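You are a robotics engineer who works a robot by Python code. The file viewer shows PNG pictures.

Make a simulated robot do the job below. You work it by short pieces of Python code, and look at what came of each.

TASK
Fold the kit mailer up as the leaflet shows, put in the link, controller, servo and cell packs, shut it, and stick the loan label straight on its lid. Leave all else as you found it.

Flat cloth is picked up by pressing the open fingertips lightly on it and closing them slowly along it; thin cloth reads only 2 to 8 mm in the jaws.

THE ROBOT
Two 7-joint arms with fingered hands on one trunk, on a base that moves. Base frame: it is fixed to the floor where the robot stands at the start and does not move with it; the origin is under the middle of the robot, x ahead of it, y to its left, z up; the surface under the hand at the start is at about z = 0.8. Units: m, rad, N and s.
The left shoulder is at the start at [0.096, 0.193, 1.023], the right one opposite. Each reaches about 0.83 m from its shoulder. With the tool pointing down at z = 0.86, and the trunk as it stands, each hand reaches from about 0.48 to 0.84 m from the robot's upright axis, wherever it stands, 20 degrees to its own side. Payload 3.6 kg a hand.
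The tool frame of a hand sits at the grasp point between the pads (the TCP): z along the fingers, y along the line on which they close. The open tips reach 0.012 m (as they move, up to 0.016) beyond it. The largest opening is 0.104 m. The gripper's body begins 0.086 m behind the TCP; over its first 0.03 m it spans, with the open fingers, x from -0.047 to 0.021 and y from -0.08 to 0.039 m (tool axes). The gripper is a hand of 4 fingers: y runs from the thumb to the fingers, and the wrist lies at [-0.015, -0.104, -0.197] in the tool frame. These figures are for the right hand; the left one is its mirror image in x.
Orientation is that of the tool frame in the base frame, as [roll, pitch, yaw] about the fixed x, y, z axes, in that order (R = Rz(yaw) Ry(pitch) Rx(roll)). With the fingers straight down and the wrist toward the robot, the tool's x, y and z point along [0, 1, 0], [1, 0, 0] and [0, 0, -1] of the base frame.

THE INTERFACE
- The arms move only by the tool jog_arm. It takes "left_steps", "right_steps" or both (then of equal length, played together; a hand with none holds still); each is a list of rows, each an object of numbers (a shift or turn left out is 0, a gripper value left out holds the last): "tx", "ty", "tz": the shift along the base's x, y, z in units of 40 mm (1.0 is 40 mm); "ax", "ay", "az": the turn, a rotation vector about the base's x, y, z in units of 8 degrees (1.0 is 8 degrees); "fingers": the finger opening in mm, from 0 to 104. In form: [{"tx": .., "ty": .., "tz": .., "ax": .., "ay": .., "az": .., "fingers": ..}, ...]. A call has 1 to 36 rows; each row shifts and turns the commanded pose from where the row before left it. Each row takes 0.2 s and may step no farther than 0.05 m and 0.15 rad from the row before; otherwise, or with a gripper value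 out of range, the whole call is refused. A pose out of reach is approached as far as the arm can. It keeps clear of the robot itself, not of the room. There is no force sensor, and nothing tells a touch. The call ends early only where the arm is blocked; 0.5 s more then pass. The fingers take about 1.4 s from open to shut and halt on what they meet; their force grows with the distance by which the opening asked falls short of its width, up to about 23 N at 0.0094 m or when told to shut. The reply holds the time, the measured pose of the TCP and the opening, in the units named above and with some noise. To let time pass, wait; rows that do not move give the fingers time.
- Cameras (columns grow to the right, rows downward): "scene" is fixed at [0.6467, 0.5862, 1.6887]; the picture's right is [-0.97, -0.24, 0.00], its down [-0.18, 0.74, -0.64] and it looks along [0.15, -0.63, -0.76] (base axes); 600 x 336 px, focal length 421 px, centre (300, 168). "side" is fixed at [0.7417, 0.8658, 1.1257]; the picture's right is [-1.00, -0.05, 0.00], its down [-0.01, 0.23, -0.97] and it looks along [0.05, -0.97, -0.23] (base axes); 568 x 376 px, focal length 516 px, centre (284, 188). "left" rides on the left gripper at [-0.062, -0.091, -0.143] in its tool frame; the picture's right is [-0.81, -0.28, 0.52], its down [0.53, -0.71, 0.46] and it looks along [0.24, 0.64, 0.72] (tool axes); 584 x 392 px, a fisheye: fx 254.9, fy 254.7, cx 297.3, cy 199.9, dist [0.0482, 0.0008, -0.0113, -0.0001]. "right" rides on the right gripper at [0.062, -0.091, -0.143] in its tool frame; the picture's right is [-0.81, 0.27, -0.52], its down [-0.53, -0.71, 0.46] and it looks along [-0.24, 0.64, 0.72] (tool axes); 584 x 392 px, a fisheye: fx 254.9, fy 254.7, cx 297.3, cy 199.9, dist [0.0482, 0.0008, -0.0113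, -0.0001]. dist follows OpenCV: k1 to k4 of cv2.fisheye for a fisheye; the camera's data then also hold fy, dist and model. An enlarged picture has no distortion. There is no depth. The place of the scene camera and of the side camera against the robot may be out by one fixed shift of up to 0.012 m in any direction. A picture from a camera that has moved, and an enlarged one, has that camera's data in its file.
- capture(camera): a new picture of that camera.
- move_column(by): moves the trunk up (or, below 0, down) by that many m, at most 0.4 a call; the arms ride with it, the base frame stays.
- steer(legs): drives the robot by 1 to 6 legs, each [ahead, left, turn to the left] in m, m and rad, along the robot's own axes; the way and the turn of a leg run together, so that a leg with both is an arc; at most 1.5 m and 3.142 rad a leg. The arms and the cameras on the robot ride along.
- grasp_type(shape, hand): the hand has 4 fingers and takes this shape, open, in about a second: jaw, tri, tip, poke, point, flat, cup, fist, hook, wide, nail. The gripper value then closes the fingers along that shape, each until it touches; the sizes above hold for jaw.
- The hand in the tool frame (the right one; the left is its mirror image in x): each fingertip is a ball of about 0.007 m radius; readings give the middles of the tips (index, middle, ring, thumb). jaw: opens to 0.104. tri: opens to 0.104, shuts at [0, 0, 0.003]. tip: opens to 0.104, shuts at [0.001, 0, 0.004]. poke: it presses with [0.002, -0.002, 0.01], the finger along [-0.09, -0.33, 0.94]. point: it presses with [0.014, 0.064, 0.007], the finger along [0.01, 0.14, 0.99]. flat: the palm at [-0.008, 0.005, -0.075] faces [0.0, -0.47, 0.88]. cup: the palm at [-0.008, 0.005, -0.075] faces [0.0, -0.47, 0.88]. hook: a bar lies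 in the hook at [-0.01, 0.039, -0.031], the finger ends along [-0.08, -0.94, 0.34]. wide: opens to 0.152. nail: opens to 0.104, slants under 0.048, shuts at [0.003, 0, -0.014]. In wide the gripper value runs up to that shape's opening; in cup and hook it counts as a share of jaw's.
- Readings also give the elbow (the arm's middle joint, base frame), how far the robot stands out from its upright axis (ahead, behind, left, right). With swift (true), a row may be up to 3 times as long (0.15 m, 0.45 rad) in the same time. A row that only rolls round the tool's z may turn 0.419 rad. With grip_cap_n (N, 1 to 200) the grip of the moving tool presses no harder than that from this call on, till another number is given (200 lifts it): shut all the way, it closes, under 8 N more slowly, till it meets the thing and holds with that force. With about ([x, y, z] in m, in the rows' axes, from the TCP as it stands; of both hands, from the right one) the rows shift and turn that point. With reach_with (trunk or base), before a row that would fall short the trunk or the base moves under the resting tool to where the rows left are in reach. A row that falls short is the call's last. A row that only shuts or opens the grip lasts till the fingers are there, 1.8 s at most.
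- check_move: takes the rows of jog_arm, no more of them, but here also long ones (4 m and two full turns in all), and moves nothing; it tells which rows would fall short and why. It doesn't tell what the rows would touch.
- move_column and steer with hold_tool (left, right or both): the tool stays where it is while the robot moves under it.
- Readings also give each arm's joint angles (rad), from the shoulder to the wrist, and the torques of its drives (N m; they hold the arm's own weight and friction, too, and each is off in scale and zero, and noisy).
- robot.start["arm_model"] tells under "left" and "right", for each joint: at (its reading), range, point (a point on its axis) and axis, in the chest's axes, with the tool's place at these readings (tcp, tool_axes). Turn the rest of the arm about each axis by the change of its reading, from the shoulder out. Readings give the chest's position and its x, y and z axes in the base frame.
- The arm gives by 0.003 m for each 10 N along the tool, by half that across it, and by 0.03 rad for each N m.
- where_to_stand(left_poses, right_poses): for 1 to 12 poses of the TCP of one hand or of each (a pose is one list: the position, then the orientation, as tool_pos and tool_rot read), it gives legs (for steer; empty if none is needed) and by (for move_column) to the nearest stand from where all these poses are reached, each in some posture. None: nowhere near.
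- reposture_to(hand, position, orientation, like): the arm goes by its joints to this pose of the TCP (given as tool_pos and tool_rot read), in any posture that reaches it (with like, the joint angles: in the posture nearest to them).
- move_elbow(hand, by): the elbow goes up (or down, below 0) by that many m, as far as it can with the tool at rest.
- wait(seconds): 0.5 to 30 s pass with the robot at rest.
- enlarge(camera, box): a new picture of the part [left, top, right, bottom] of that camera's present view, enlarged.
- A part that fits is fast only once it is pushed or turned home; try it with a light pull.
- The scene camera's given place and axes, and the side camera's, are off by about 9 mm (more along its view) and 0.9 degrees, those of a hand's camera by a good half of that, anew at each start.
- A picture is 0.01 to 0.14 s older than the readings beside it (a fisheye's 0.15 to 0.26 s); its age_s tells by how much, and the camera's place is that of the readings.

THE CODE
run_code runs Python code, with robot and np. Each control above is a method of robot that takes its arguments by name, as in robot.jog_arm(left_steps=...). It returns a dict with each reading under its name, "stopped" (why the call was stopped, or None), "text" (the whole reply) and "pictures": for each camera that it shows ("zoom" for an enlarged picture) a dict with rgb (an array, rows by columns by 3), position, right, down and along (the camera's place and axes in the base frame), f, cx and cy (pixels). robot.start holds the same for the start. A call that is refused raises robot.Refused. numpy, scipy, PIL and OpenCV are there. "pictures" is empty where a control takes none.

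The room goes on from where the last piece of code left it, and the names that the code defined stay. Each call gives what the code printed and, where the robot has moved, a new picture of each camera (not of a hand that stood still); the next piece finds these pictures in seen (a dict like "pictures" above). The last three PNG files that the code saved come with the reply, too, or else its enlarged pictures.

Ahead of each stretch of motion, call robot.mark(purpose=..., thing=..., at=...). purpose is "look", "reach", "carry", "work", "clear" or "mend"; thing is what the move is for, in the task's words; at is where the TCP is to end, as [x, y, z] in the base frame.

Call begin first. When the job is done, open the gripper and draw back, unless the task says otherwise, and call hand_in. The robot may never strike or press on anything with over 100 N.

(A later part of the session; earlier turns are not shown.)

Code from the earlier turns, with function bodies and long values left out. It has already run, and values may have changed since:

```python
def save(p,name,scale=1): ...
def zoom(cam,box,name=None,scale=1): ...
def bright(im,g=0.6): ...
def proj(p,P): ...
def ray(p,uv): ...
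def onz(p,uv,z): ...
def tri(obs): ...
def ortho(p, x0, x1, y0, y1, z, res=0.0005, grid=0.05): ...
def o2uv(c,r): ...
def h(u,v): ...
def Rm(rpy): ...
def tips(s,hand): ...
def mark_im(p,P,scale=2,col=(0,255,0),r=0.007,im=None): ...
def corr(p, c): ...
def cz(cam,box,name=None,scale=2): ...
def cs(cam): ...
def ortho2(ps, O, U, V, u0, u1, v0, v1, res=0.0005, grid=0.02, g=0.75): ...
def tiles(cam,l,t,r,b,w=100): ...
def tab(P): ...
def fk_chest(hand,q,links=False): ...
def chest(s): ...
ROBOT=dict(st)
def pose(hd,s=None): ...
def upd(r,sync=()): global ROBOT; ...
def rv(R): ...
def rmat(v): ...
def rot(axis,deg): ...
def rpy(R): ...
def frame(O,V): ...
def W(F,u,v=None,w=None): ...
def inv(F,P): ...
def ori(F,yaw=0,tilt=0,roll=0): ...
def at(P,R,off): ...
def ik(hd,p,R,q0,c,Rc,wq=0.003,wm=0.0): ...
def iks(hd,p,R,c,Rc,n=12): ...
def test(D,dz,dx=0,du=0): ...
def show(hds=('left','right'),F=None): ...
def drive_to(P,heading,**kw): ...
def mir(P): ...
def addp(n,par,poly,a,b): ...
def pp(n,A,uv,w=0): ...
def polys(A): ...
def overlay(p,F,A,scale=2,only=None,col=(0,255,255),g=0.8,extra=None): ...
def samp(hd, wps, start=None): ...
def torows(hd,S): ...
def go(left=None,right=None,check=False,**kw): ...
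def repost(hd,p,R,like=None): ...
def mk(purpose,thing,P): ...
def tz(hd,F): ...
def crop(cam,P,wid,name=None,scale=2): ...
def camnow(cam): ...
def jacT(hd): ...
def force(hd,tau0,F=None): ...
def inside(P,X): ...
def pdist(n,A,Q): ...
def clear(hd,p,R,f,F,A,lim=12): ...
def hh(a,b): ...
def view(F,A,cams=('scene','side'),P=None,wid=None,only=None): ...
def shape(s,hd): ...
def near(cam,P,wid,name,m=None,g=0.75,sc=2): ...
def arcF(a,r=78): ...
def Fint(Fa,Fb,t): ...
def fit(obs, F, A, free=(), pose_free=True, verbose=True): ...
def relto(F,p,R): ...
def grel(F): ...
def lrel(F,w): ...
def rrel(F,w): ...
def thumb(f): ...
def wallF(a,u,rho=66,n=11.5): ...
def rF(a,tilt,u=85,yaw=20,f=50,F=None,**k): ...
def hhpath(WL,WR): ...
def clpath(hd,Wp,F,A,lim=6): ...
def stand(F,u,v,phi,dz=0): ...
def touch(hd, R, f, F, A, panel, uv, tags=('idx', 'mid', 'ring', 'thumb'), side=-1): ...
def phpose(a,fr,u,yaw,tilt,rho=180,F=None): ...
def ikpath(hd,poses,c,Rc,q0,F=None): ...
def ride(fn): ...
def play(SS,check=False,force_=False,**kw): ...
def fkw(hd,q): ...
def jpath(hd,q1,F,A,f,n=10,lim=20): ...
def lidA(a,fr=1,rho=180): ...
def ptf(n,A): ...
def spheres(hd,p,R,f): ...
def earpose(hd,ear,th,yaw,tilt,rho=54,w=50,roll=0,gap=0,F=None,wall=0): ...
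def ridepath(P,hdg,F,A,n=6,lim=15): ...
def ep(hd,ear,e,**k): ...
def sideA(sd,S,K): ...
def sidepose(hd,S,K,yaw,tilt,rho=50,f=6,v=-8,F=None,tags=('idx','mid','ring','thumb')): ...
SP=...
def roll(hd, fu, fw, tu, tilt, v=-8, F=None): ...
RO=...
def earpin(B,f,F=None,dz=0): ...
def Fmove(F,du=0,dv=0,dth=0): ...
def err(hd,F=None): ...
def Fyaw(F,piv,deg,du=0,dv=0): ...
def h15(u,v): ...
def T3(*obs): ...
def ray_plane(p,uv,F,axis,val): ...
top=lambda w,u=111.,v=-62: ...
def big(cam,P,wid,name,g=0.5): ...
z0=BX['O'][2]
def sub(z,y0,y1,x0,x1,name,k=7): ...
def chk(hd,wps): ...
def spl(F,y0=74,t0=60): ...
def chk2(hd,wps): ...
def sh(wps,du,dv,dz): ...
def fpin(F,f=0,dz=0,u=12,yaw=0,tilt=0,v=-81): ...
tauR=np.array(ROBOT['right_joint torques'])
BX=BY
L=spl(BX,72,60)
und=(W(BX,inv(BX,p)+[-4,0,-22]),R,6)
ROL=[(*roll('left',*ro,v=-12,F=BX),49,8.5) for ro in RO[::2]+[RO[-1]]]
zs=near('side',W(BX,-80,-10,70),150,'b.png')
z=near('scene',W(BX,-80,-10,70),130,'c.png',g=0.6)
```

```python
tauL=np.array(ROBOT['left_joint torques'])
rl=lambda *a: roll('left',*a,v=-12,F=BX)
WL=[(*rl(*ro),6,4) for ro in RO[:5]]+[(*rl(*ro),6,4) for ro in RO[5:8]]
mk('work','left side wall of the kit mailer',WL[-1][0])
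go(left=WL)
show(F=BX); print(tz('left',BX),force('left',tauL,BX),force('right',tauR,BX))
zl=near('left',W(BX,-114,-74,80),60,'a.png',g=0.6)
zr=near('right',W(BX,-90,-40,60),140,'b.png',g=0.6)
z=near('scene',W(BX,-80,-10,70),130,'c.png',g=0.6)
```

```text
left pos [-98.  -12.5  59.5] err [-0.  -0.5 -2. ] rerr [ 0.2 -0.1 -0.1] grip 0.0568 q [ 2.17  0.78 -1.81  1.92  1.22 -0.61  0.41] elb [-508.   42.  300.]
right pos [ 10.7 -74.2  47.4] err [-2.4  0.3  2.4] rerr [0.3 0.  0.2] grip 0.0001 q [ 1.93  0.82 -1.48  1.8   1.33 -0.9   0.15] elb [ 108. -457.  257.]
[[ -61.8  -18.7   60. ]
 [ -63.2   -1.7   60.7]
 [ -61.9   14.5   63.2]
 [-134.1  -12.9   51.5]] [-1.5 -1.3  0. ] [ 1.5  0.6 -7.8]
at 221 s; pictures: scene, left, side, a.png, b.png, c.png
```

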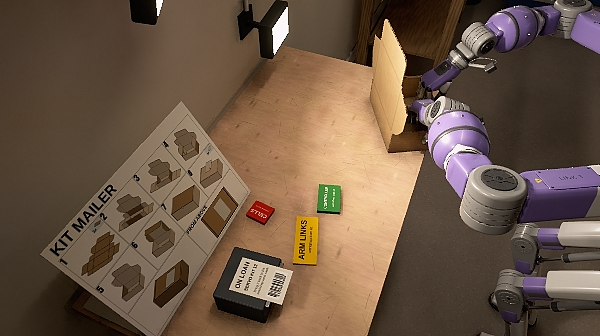

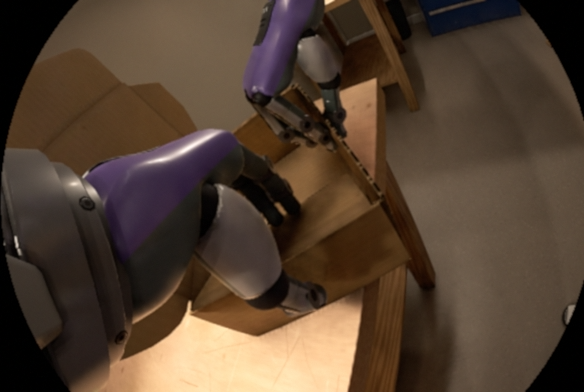

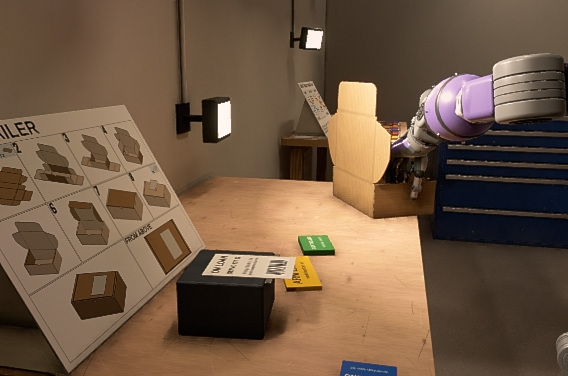

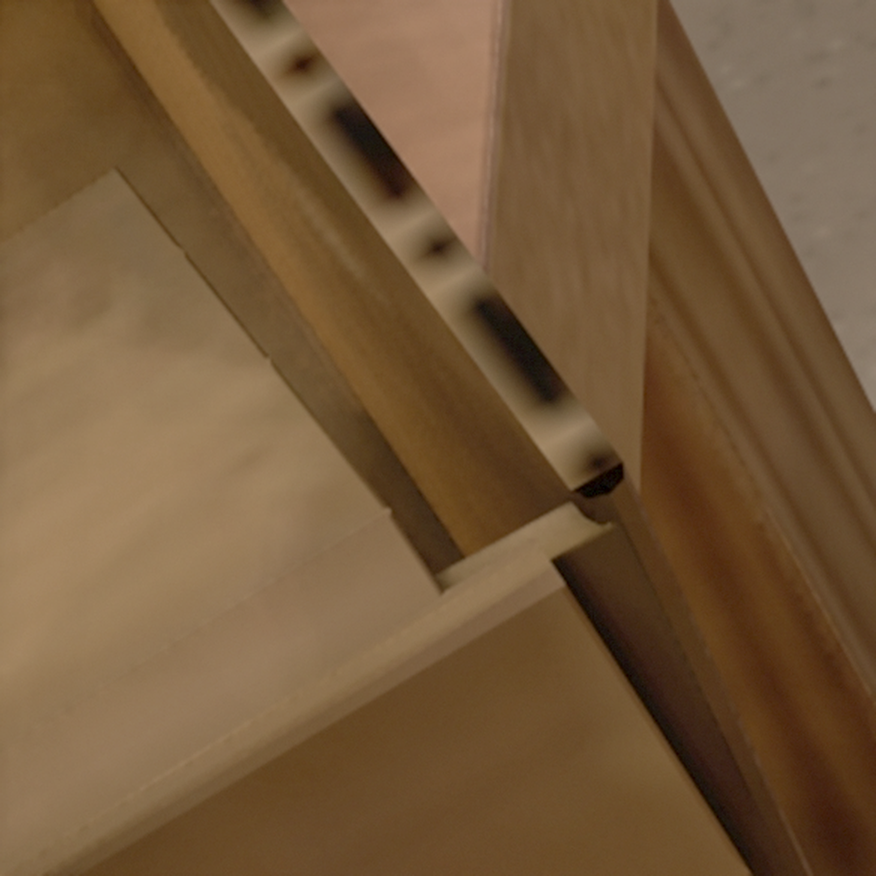

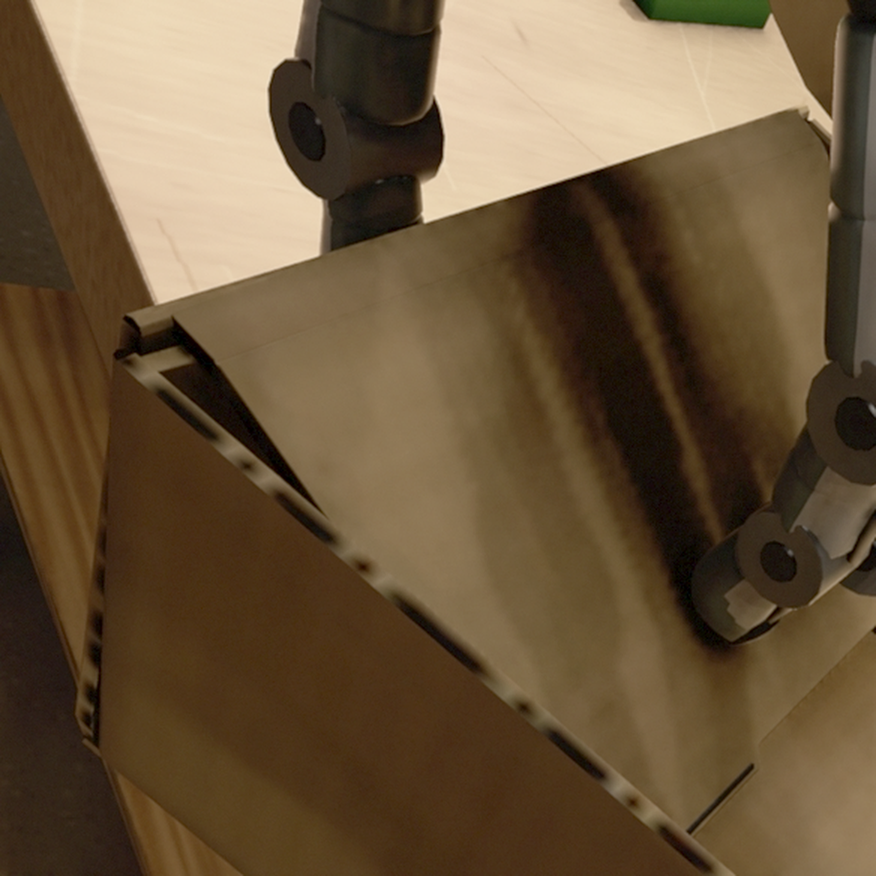

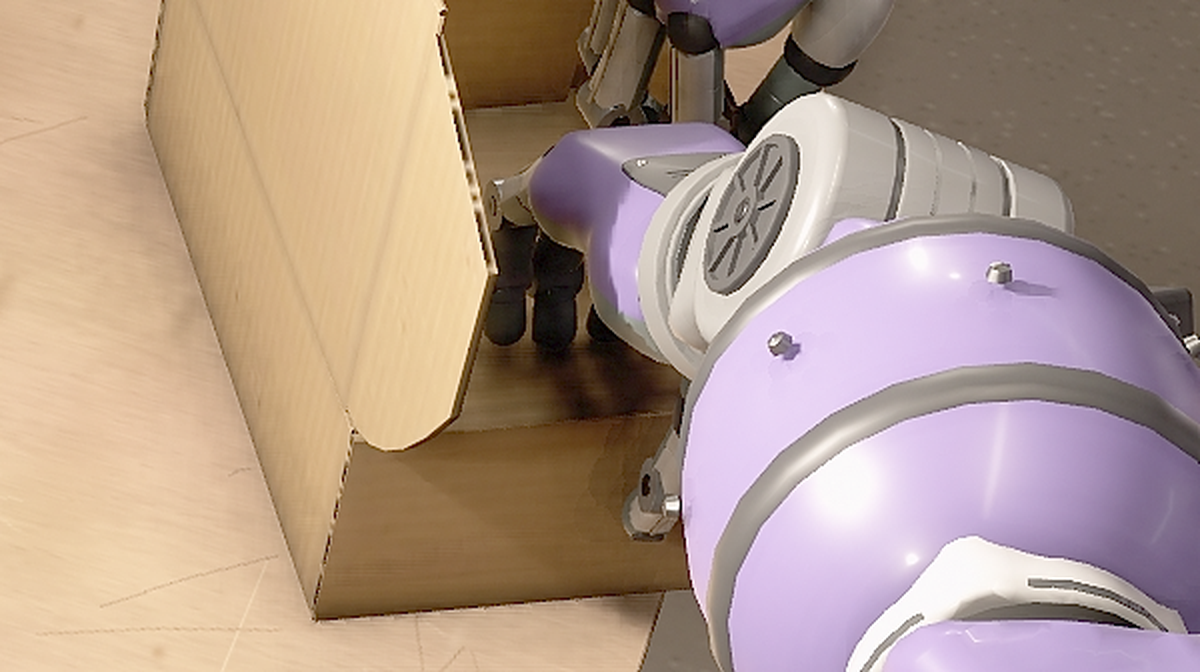

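```python
WL=[(*rl(*ro),5,3) for ro in [(68,53,132,8),(76,44,131,7),(85,37,130,5),(92,33,129,3)]]
mk('work','left side wall of the kit mailer',WL[-1][0])
go(left=WL)
show(F=BX); print(tz('left',BX),force('left',tauL,BX),force('right',tauR,BX))
zl=near('left',W(BX,-114,-74,80),60,'a.png',g=0.6)
zr=near('right',W(BX,-100,-10,30),140,'b.png',g=0.6)
z=near('scene',W(BX,-80,-10,70),130,'c.png',g=0.6)
```

```text
left pos [-109.9  -12.    31.8] err [ 0.8 -0.  -3.7] rerr [ 0.4 -0.1 -0.4] grip 0.0264 q [ 2.18  0.75 -1.87  1.9   1.24 -0.64  0.4 ] elb [-502.   43.  301.]
right pos [ 10.7 -74.1  47.3] err [-2.4  0.4  2.3] rerr [ 0.2 -0.   0.1] grip 0.0001 q [ 1.94  0.82 -1.47  1.8   1.33 -0.91  0.15] elb [ 111. -456.  254.]
[[ -89.9  -18.2   29.7]
 [ -89.9   -0.5   28.9]
 [ -87.8   15.1   32.9]
 [-126.3  -12.2   28.8]] [ 0.  -1.2  0. ] [ 0.9 -0.2 -7.4]
at 223 s; pictures: scene, left, side, a.png, b.png, c.png
```

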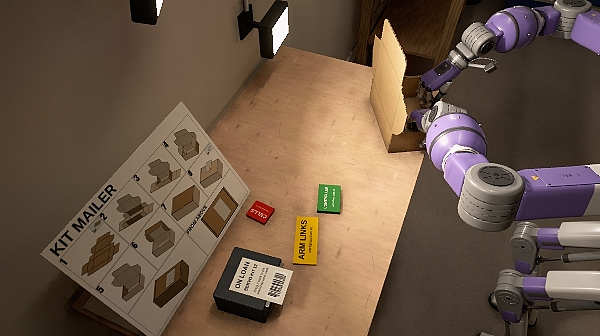

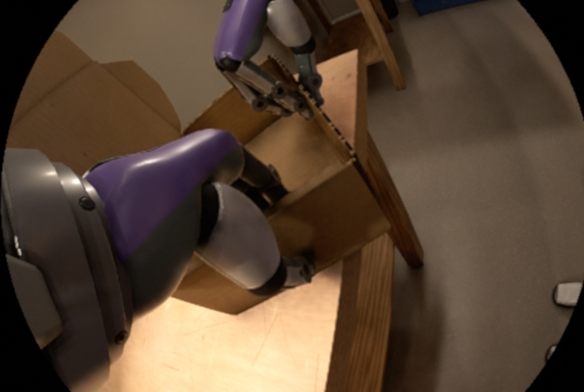

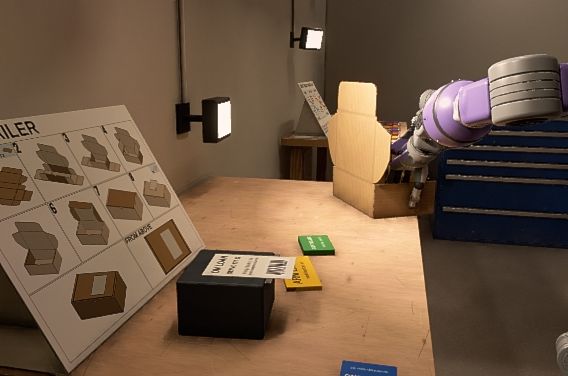

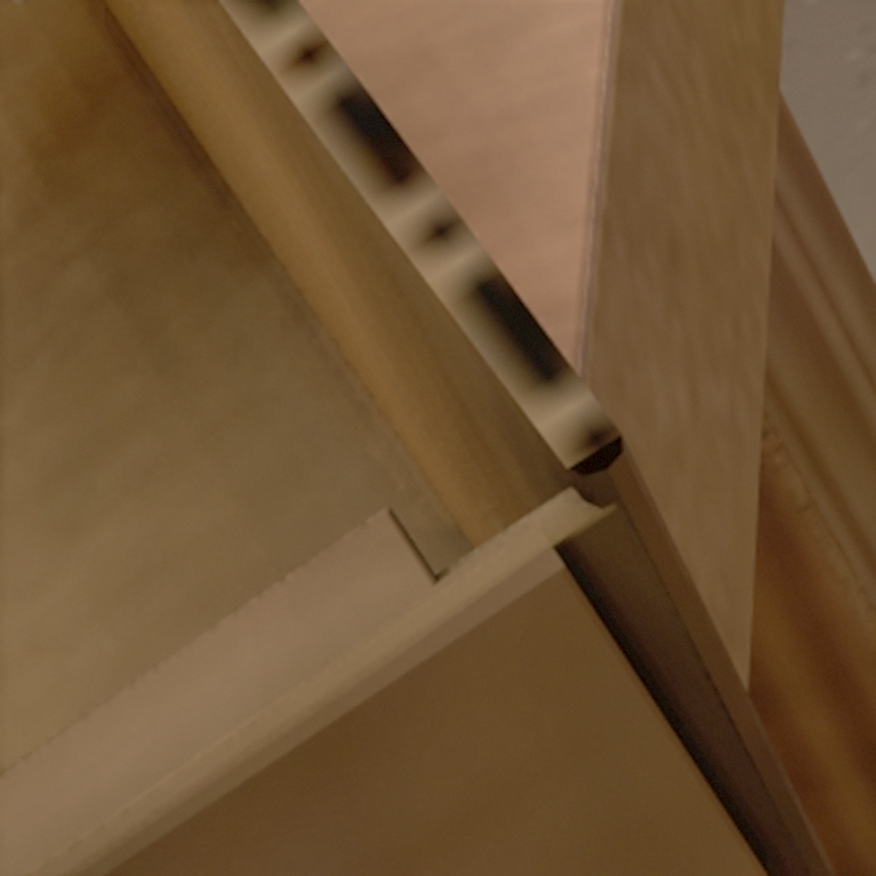

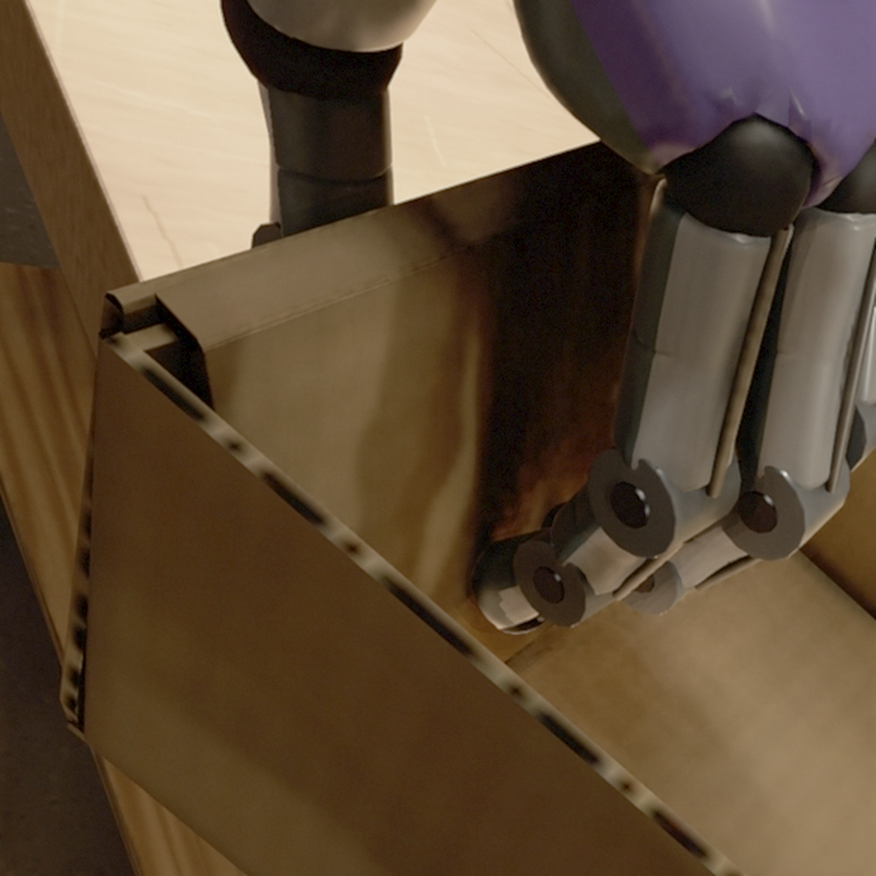

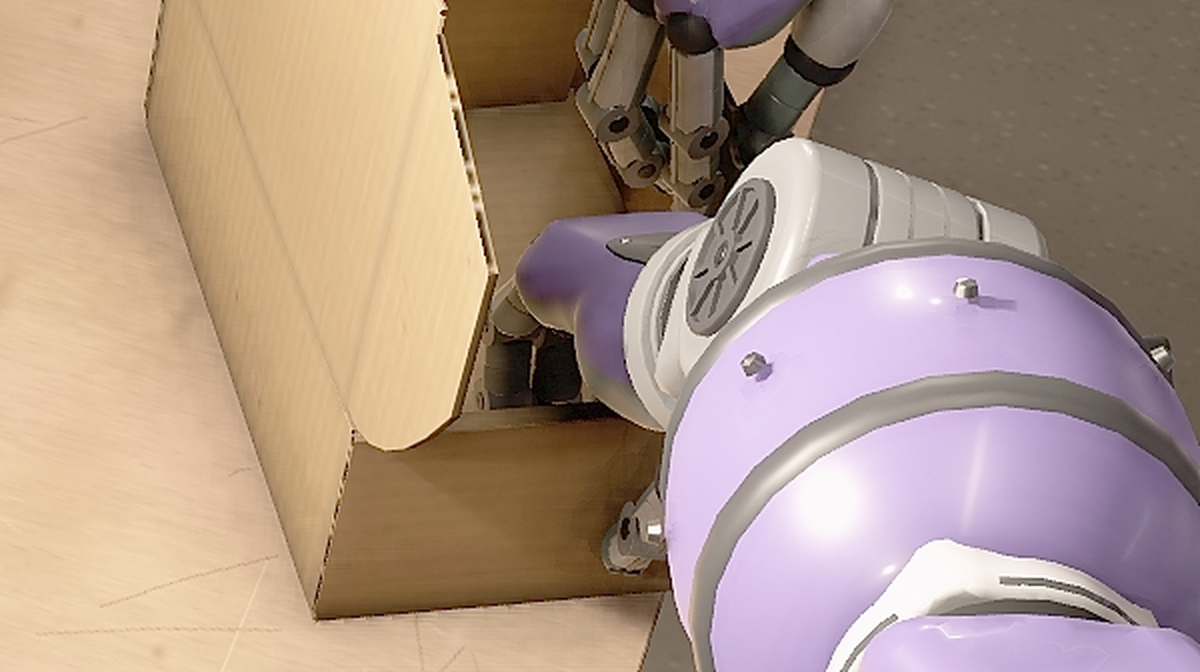

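```python
RLw=ori(BX,-90,0)
mk('work','left side wall of the kit mailer',W(BX,-114.5,-12,32))
go(left=[(W(BX,-112.5,-12,34),RLw,17,1,1.5),(W(BX,-114.5,-12,33),RLw,8,0.6,2),(W(BX,-114.5,-12,32),RLw,4,2,2)])
show(F=BX); print(tz('left',BX),force('left',tauL,BX),force('right',tauR,BX))
zl=near('left',W(BX,-114,-74,80),60,'a.png',g=0.6)
zr=near('right',W(BX,-100,-10,30),140,'b.png',g=0.6)
zr2=big('right',W(BX,-107,42,0),30,'c.png',0.6)
```

```text
left pos [-112.1  -12.2   31.6] err [ 2.4 -0.2 -0.4] rerr [ 0.6 -0.8 -0.5] grip 0.0212 q [ 2.19  0.74 -1.87  1.88  1.29 -0.68  0.37] elb [-495.   45.  305.]
right pos [ 10.7 -74.1  47.3] err [-2.4  0.4  2.3] rerr [ 0.3 -0.   0.1] grip 0.0001 q [ 1.94  0.82 -1.47  1.8   1.33 -0.91  0.15] elb [ 111. -456.  254.]
[[ -93.5  -17.7   28.3]
 [ -93.5   -0.6   28.4]
 [ -94.4   15.7   31.1]
 [-127.4  -12.3   29.8]] [-4.8  0.5 -4.7] [ 1.1 -0.7 -7.4]
at 226 s; pictures: scene, left, side, a.png, b.png, c.png
```

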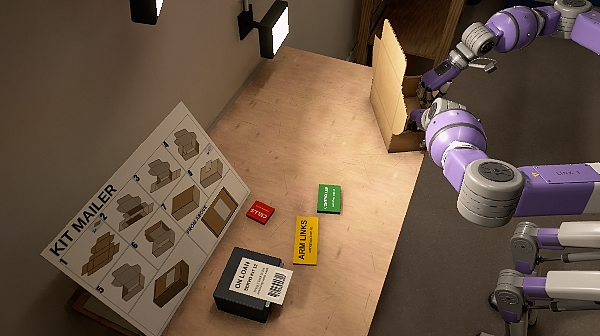

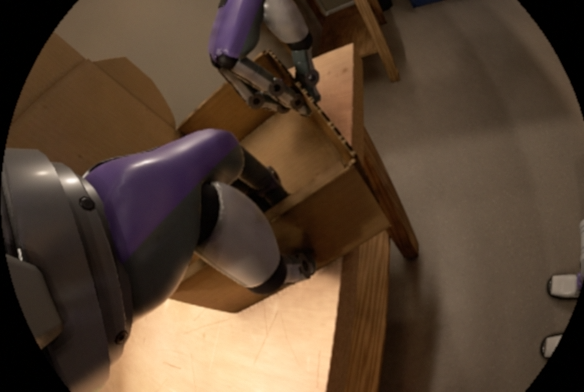

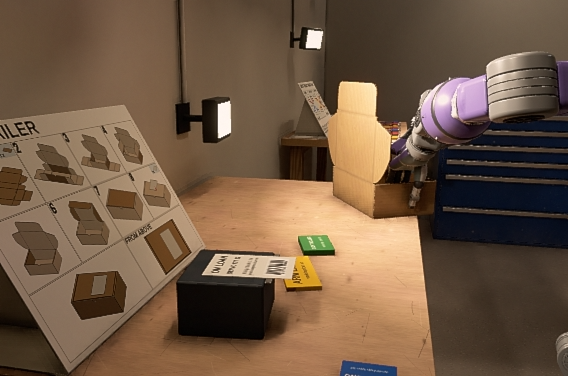

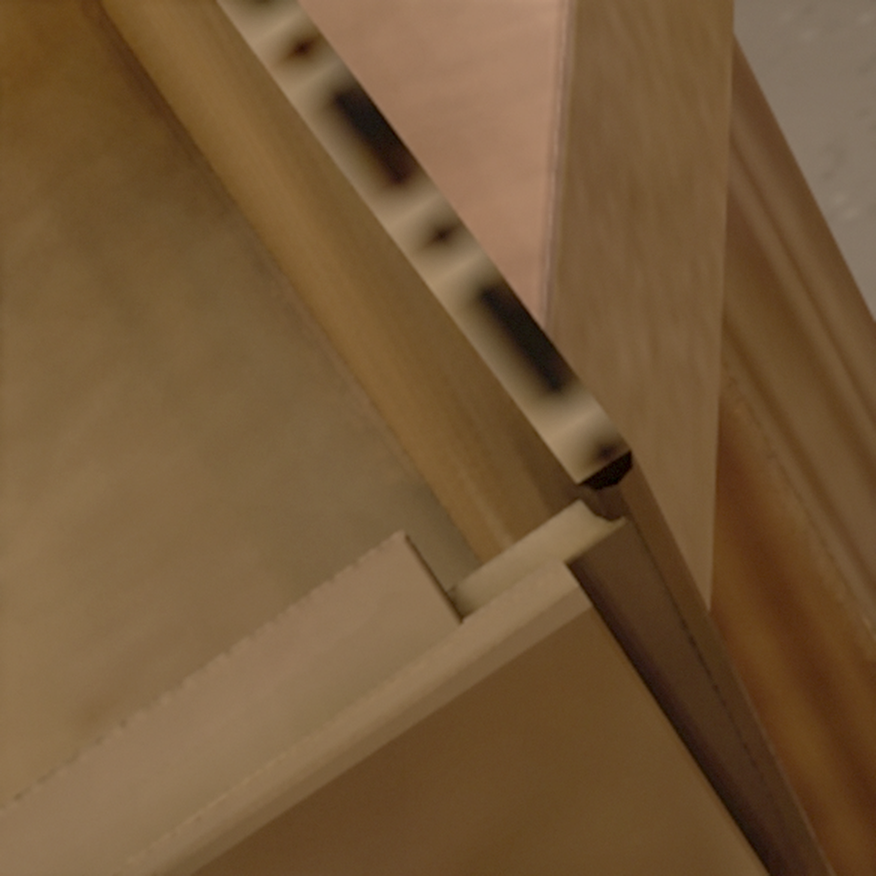

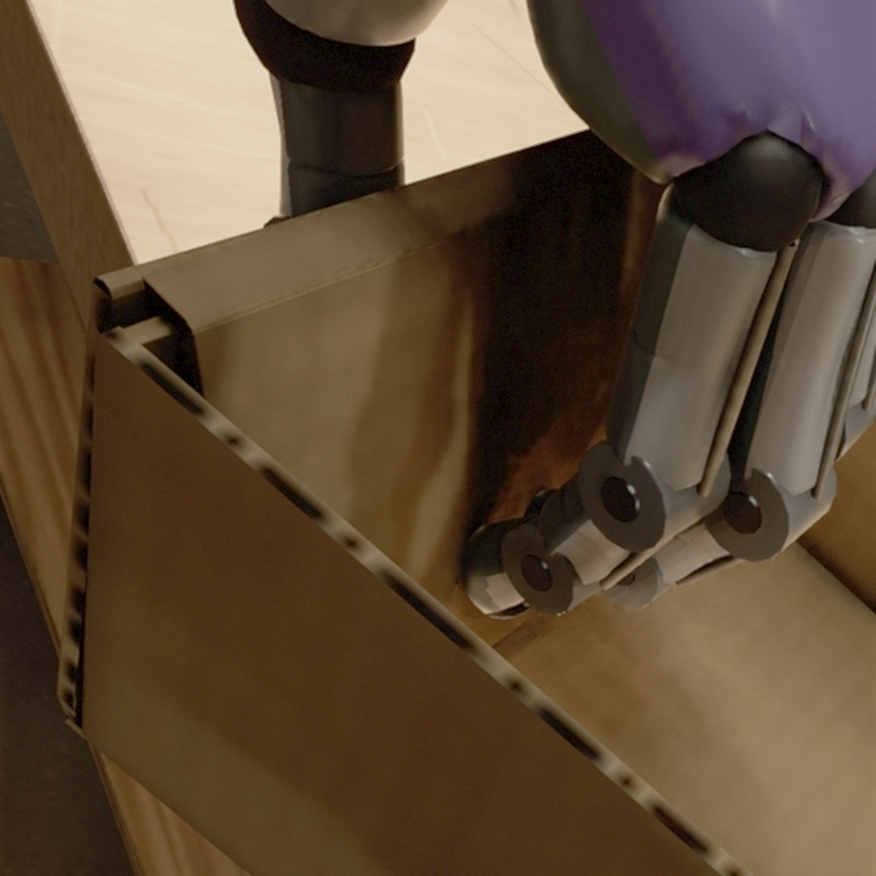

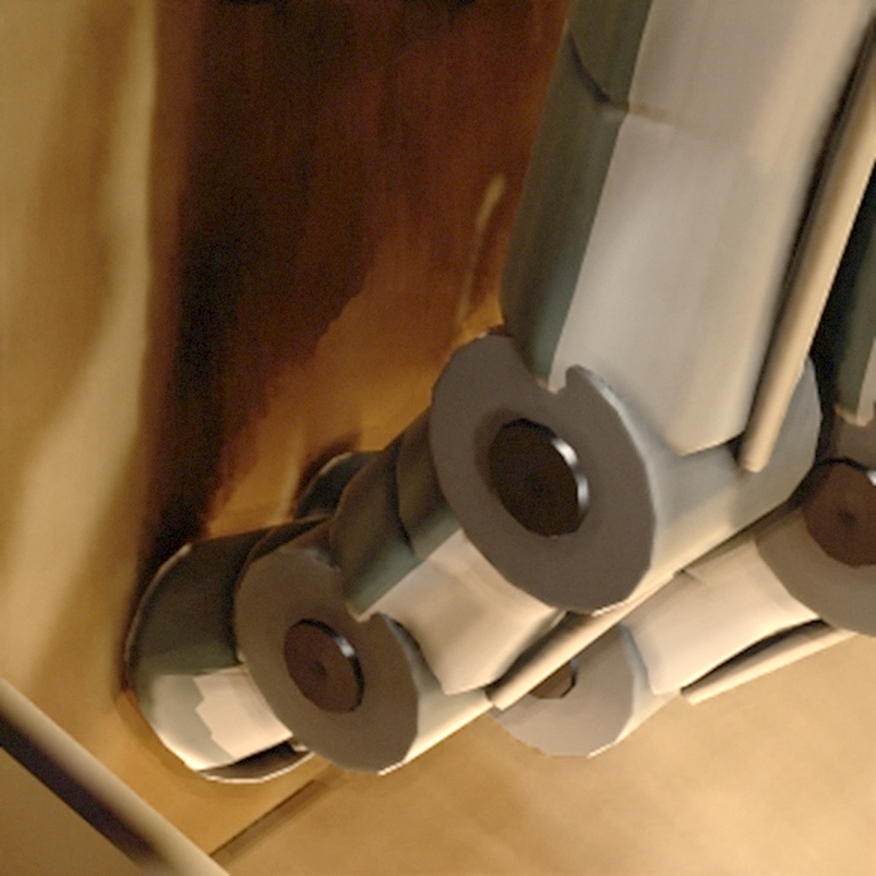

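```python
for nm,a,b in [('strip inner top',(405,533),(190,325)),('strip outer end',(462,623),(146,281)),('outer wall top inner',(563,559),(112,295)),('outer wall top outer',(592,607),(96,281)),('F top',(581,483),(115,328))]:
    X,r=tri([(zl,h15(*a)),(zr,h15(*b))]); print(nm,inv(BX,X).round(1),r)
for w in(0,2.5): print(inv(BX,onz(zr2,h15(230,858),z0+w/1000)).round(1),inv(BX,onz(zr2,h15(320,785),z0+w/1000)).round(1))
print(inv(BX,zr2['position']).round())
z=near('scene',W(BX,-114,72,78),20,'a.png',g=0.5); zs=near('side',W(BX,-114,72,60),40,'b.png',g=0.5)
```

```text
strip inner top [-114.   -71.8   77.5] [0.0002, 0.0002]
strip outer end [-120.1  -71.7   78. ] [0.0002, 0.0002]
outer wall top inner [-120.   -76.1   77.7] [0.0002, 0.0002]
outer wall top outer [-122.4  -75.9   77.3] [0.0003, 0.0003]
F top [-116.8  -78.5   77. ] [0.0, 0.0]
[-90.6  -8.7   0. ] [-91.1   2.8   0. ]
[-89.8 -10.9   2.5] [-90.3   0.5   2.5]
[ -33. -173.  186.]
at 226 s; pictures: a.png, b.png
```

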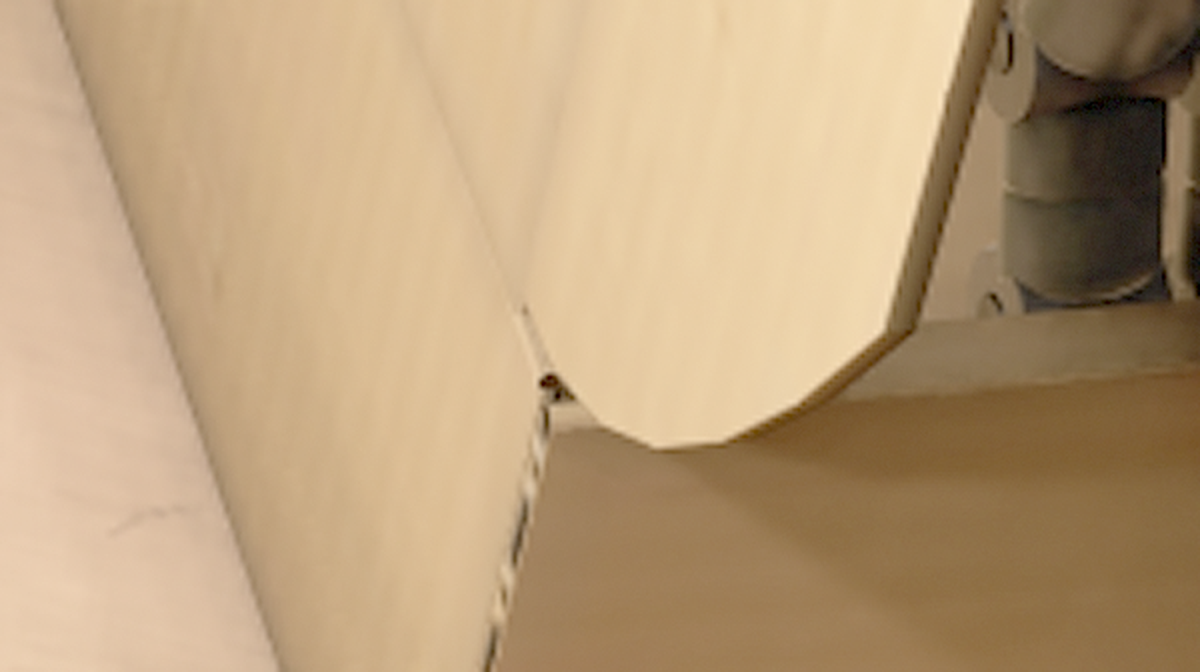

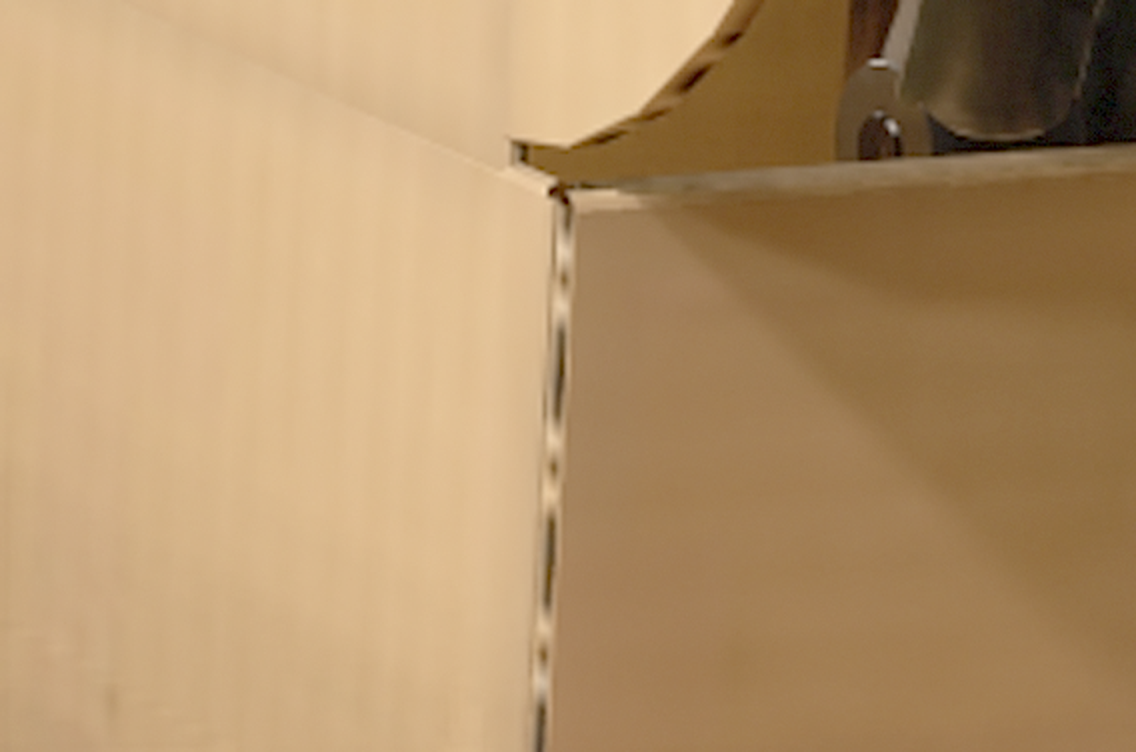

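```python
Pth=W(BX,-129,-12,28.5)
def rock(t,du=0,dw=0):
    R=ori(BX,-90,t); return (at(Pth+BX['M']@[du/1000,0,dw/1000],R,[0,-14.5,3.5]),R)
print(inv(BX,rock(0)[0]).round(1),inv(BX,rock(9)[0]).round(1))
mk('work','left side wall of the kit mailer',rock(9)[0])
go(left=[(*rock(3),0,2,1.5),(*rock(9,0,1),0,2,1.5)])
show(F=BX); print(tz('left',BX),force('left',tauL,BX),force('right',tauR,BX))
zl=near('left',W(BX,-114,-74,80),60,'a.png',g=0.6)
zr=near('right',W(BX,-100,-10,30),140,'b.png',g=0.6)
zr2=big('right',W(BX,-107,20,0),30,'c.png',0.6)
```

```text
[-114.5  -12.    32. ] [-115.2  -12.    34.2]
left pos [-114.4  -11.4   31.8] err [ 0.9  0.6 -3.4] rerr [ 0.3  0.3 -0.2] grip 0.0201 q [ 2.12  0.83 -1.84  1.96  1.12 -0.56  0.44] elb [-524.   44.  285.]
right pos [ 11.  -73.9  47.3] err [-2.1  0.6  2.3] rerr [ 0.2 -0.   0.1] grip 0.0001 q [ 1.94  0.82 -1.47  1.8   1.33 -0.91  0.15] elb [ 111. -456.  254.]
[[ -96.5  -17.6   31.3]
 [ -96.9   -0.6   31.6]
 [ -96.7   15.9   36.1]
 [-126.2  -11.1   28.2]] [0.  0.3 4.2] [ 0.5 -1.2 -6.8]
at 228 s; pictures: scene, left, side, a.png, b.png, c.png
```

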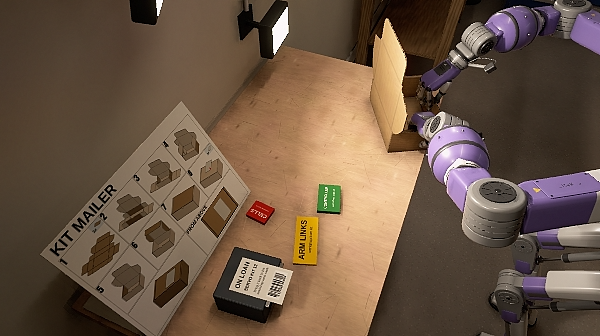

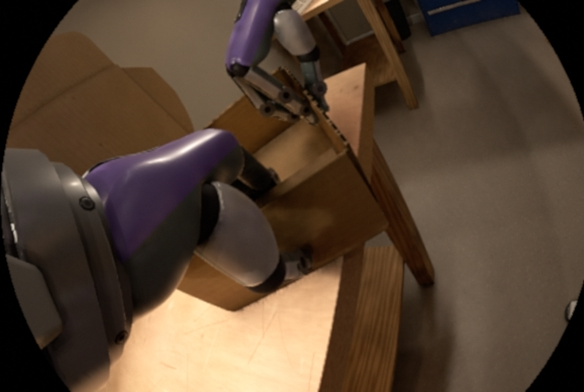

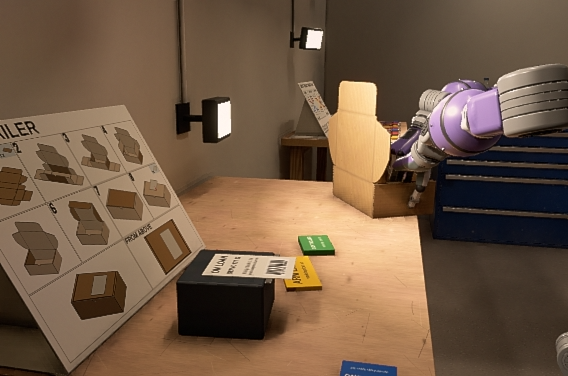

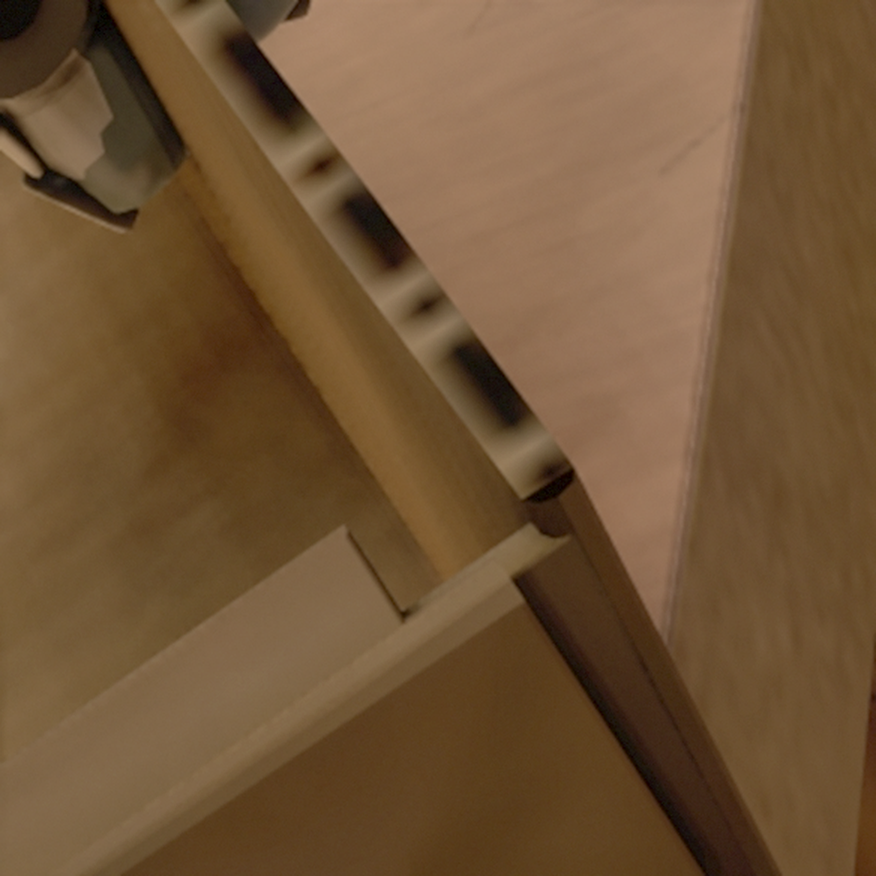

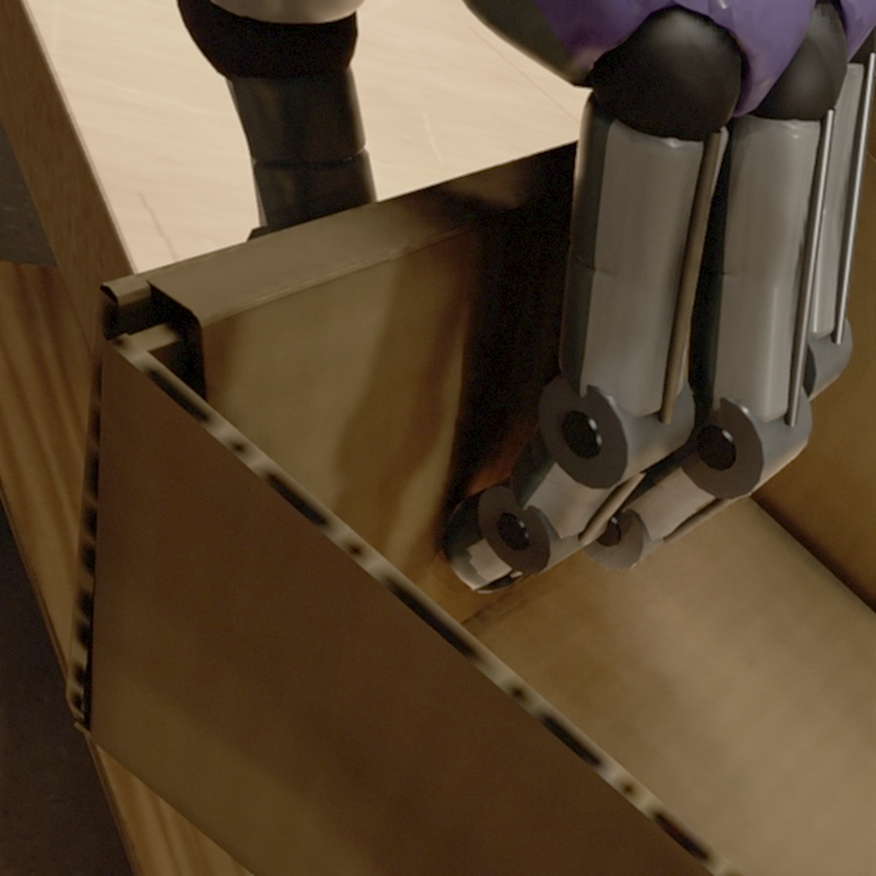

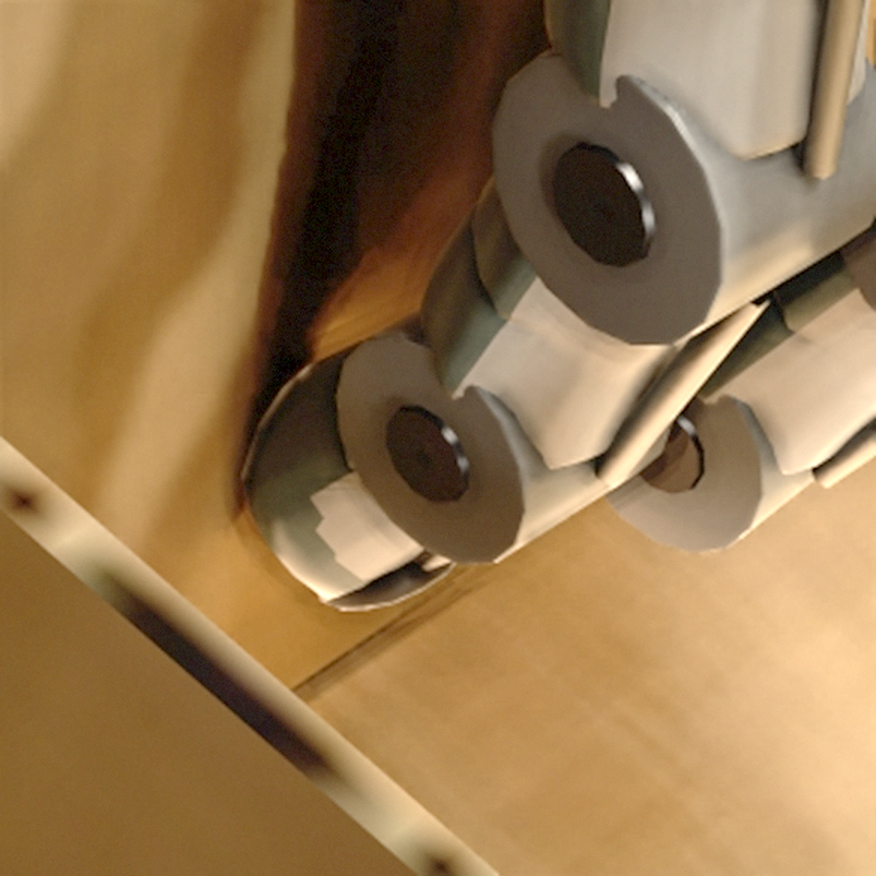

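```python
print(inv(BX,onz(zr2,h15(305,683),z0+0.0025)).round(1))
mk('work','left side wall of the kit mailer',rock(18)[0])
go(left=[(*rock(18,-1.5,2),0,2,1.5)])
show(F=BX); print(tz('left',BX),force('left',tauL,BX),force('right',tauR,BX))
zl=near('left',W(BX,-114,-74,80),60,'a.png',g=0.6)
zr=near('right',W(BX,-100,-10,30),140,'b.png',g=0.6)
zr2=big('right',W(BX,-107,20,0),30,'c.png',0.6)
```

```text
[-97.6 -10.4   2.5]
left pos [-115.7  -11.3   34.8] err [ 2.1  0.7 -3.5] rerr [ 0.6  0.1 -0.3] grip 0.0123 q [ 2.    0.92 -1.77  2.01  0.92 -0.42  0.52] elb [-553.   35.  265.]
right pos [ 14.2 -74.8  48.6] err [ 1.1 -0.4  3.6] rerr [ 0.2 -0.1 -0. ] grip 0.0001 q [ 1.94  0.82 -1.47  1.8   1.33 -0.91  0.15] elb [ 110. -458.  256.]
[[-103.7  -17.5   36. ]
 [-102.8   -0.8   35.8]
 [-103.    15.3   40.6]
 [-122.   -10.9   32.9]] [-3.  -2.9  7.4] [-1.9  2.  -7.8]
at 230 s; pictures: scene, left, side, a.png, b.png, c.png
```

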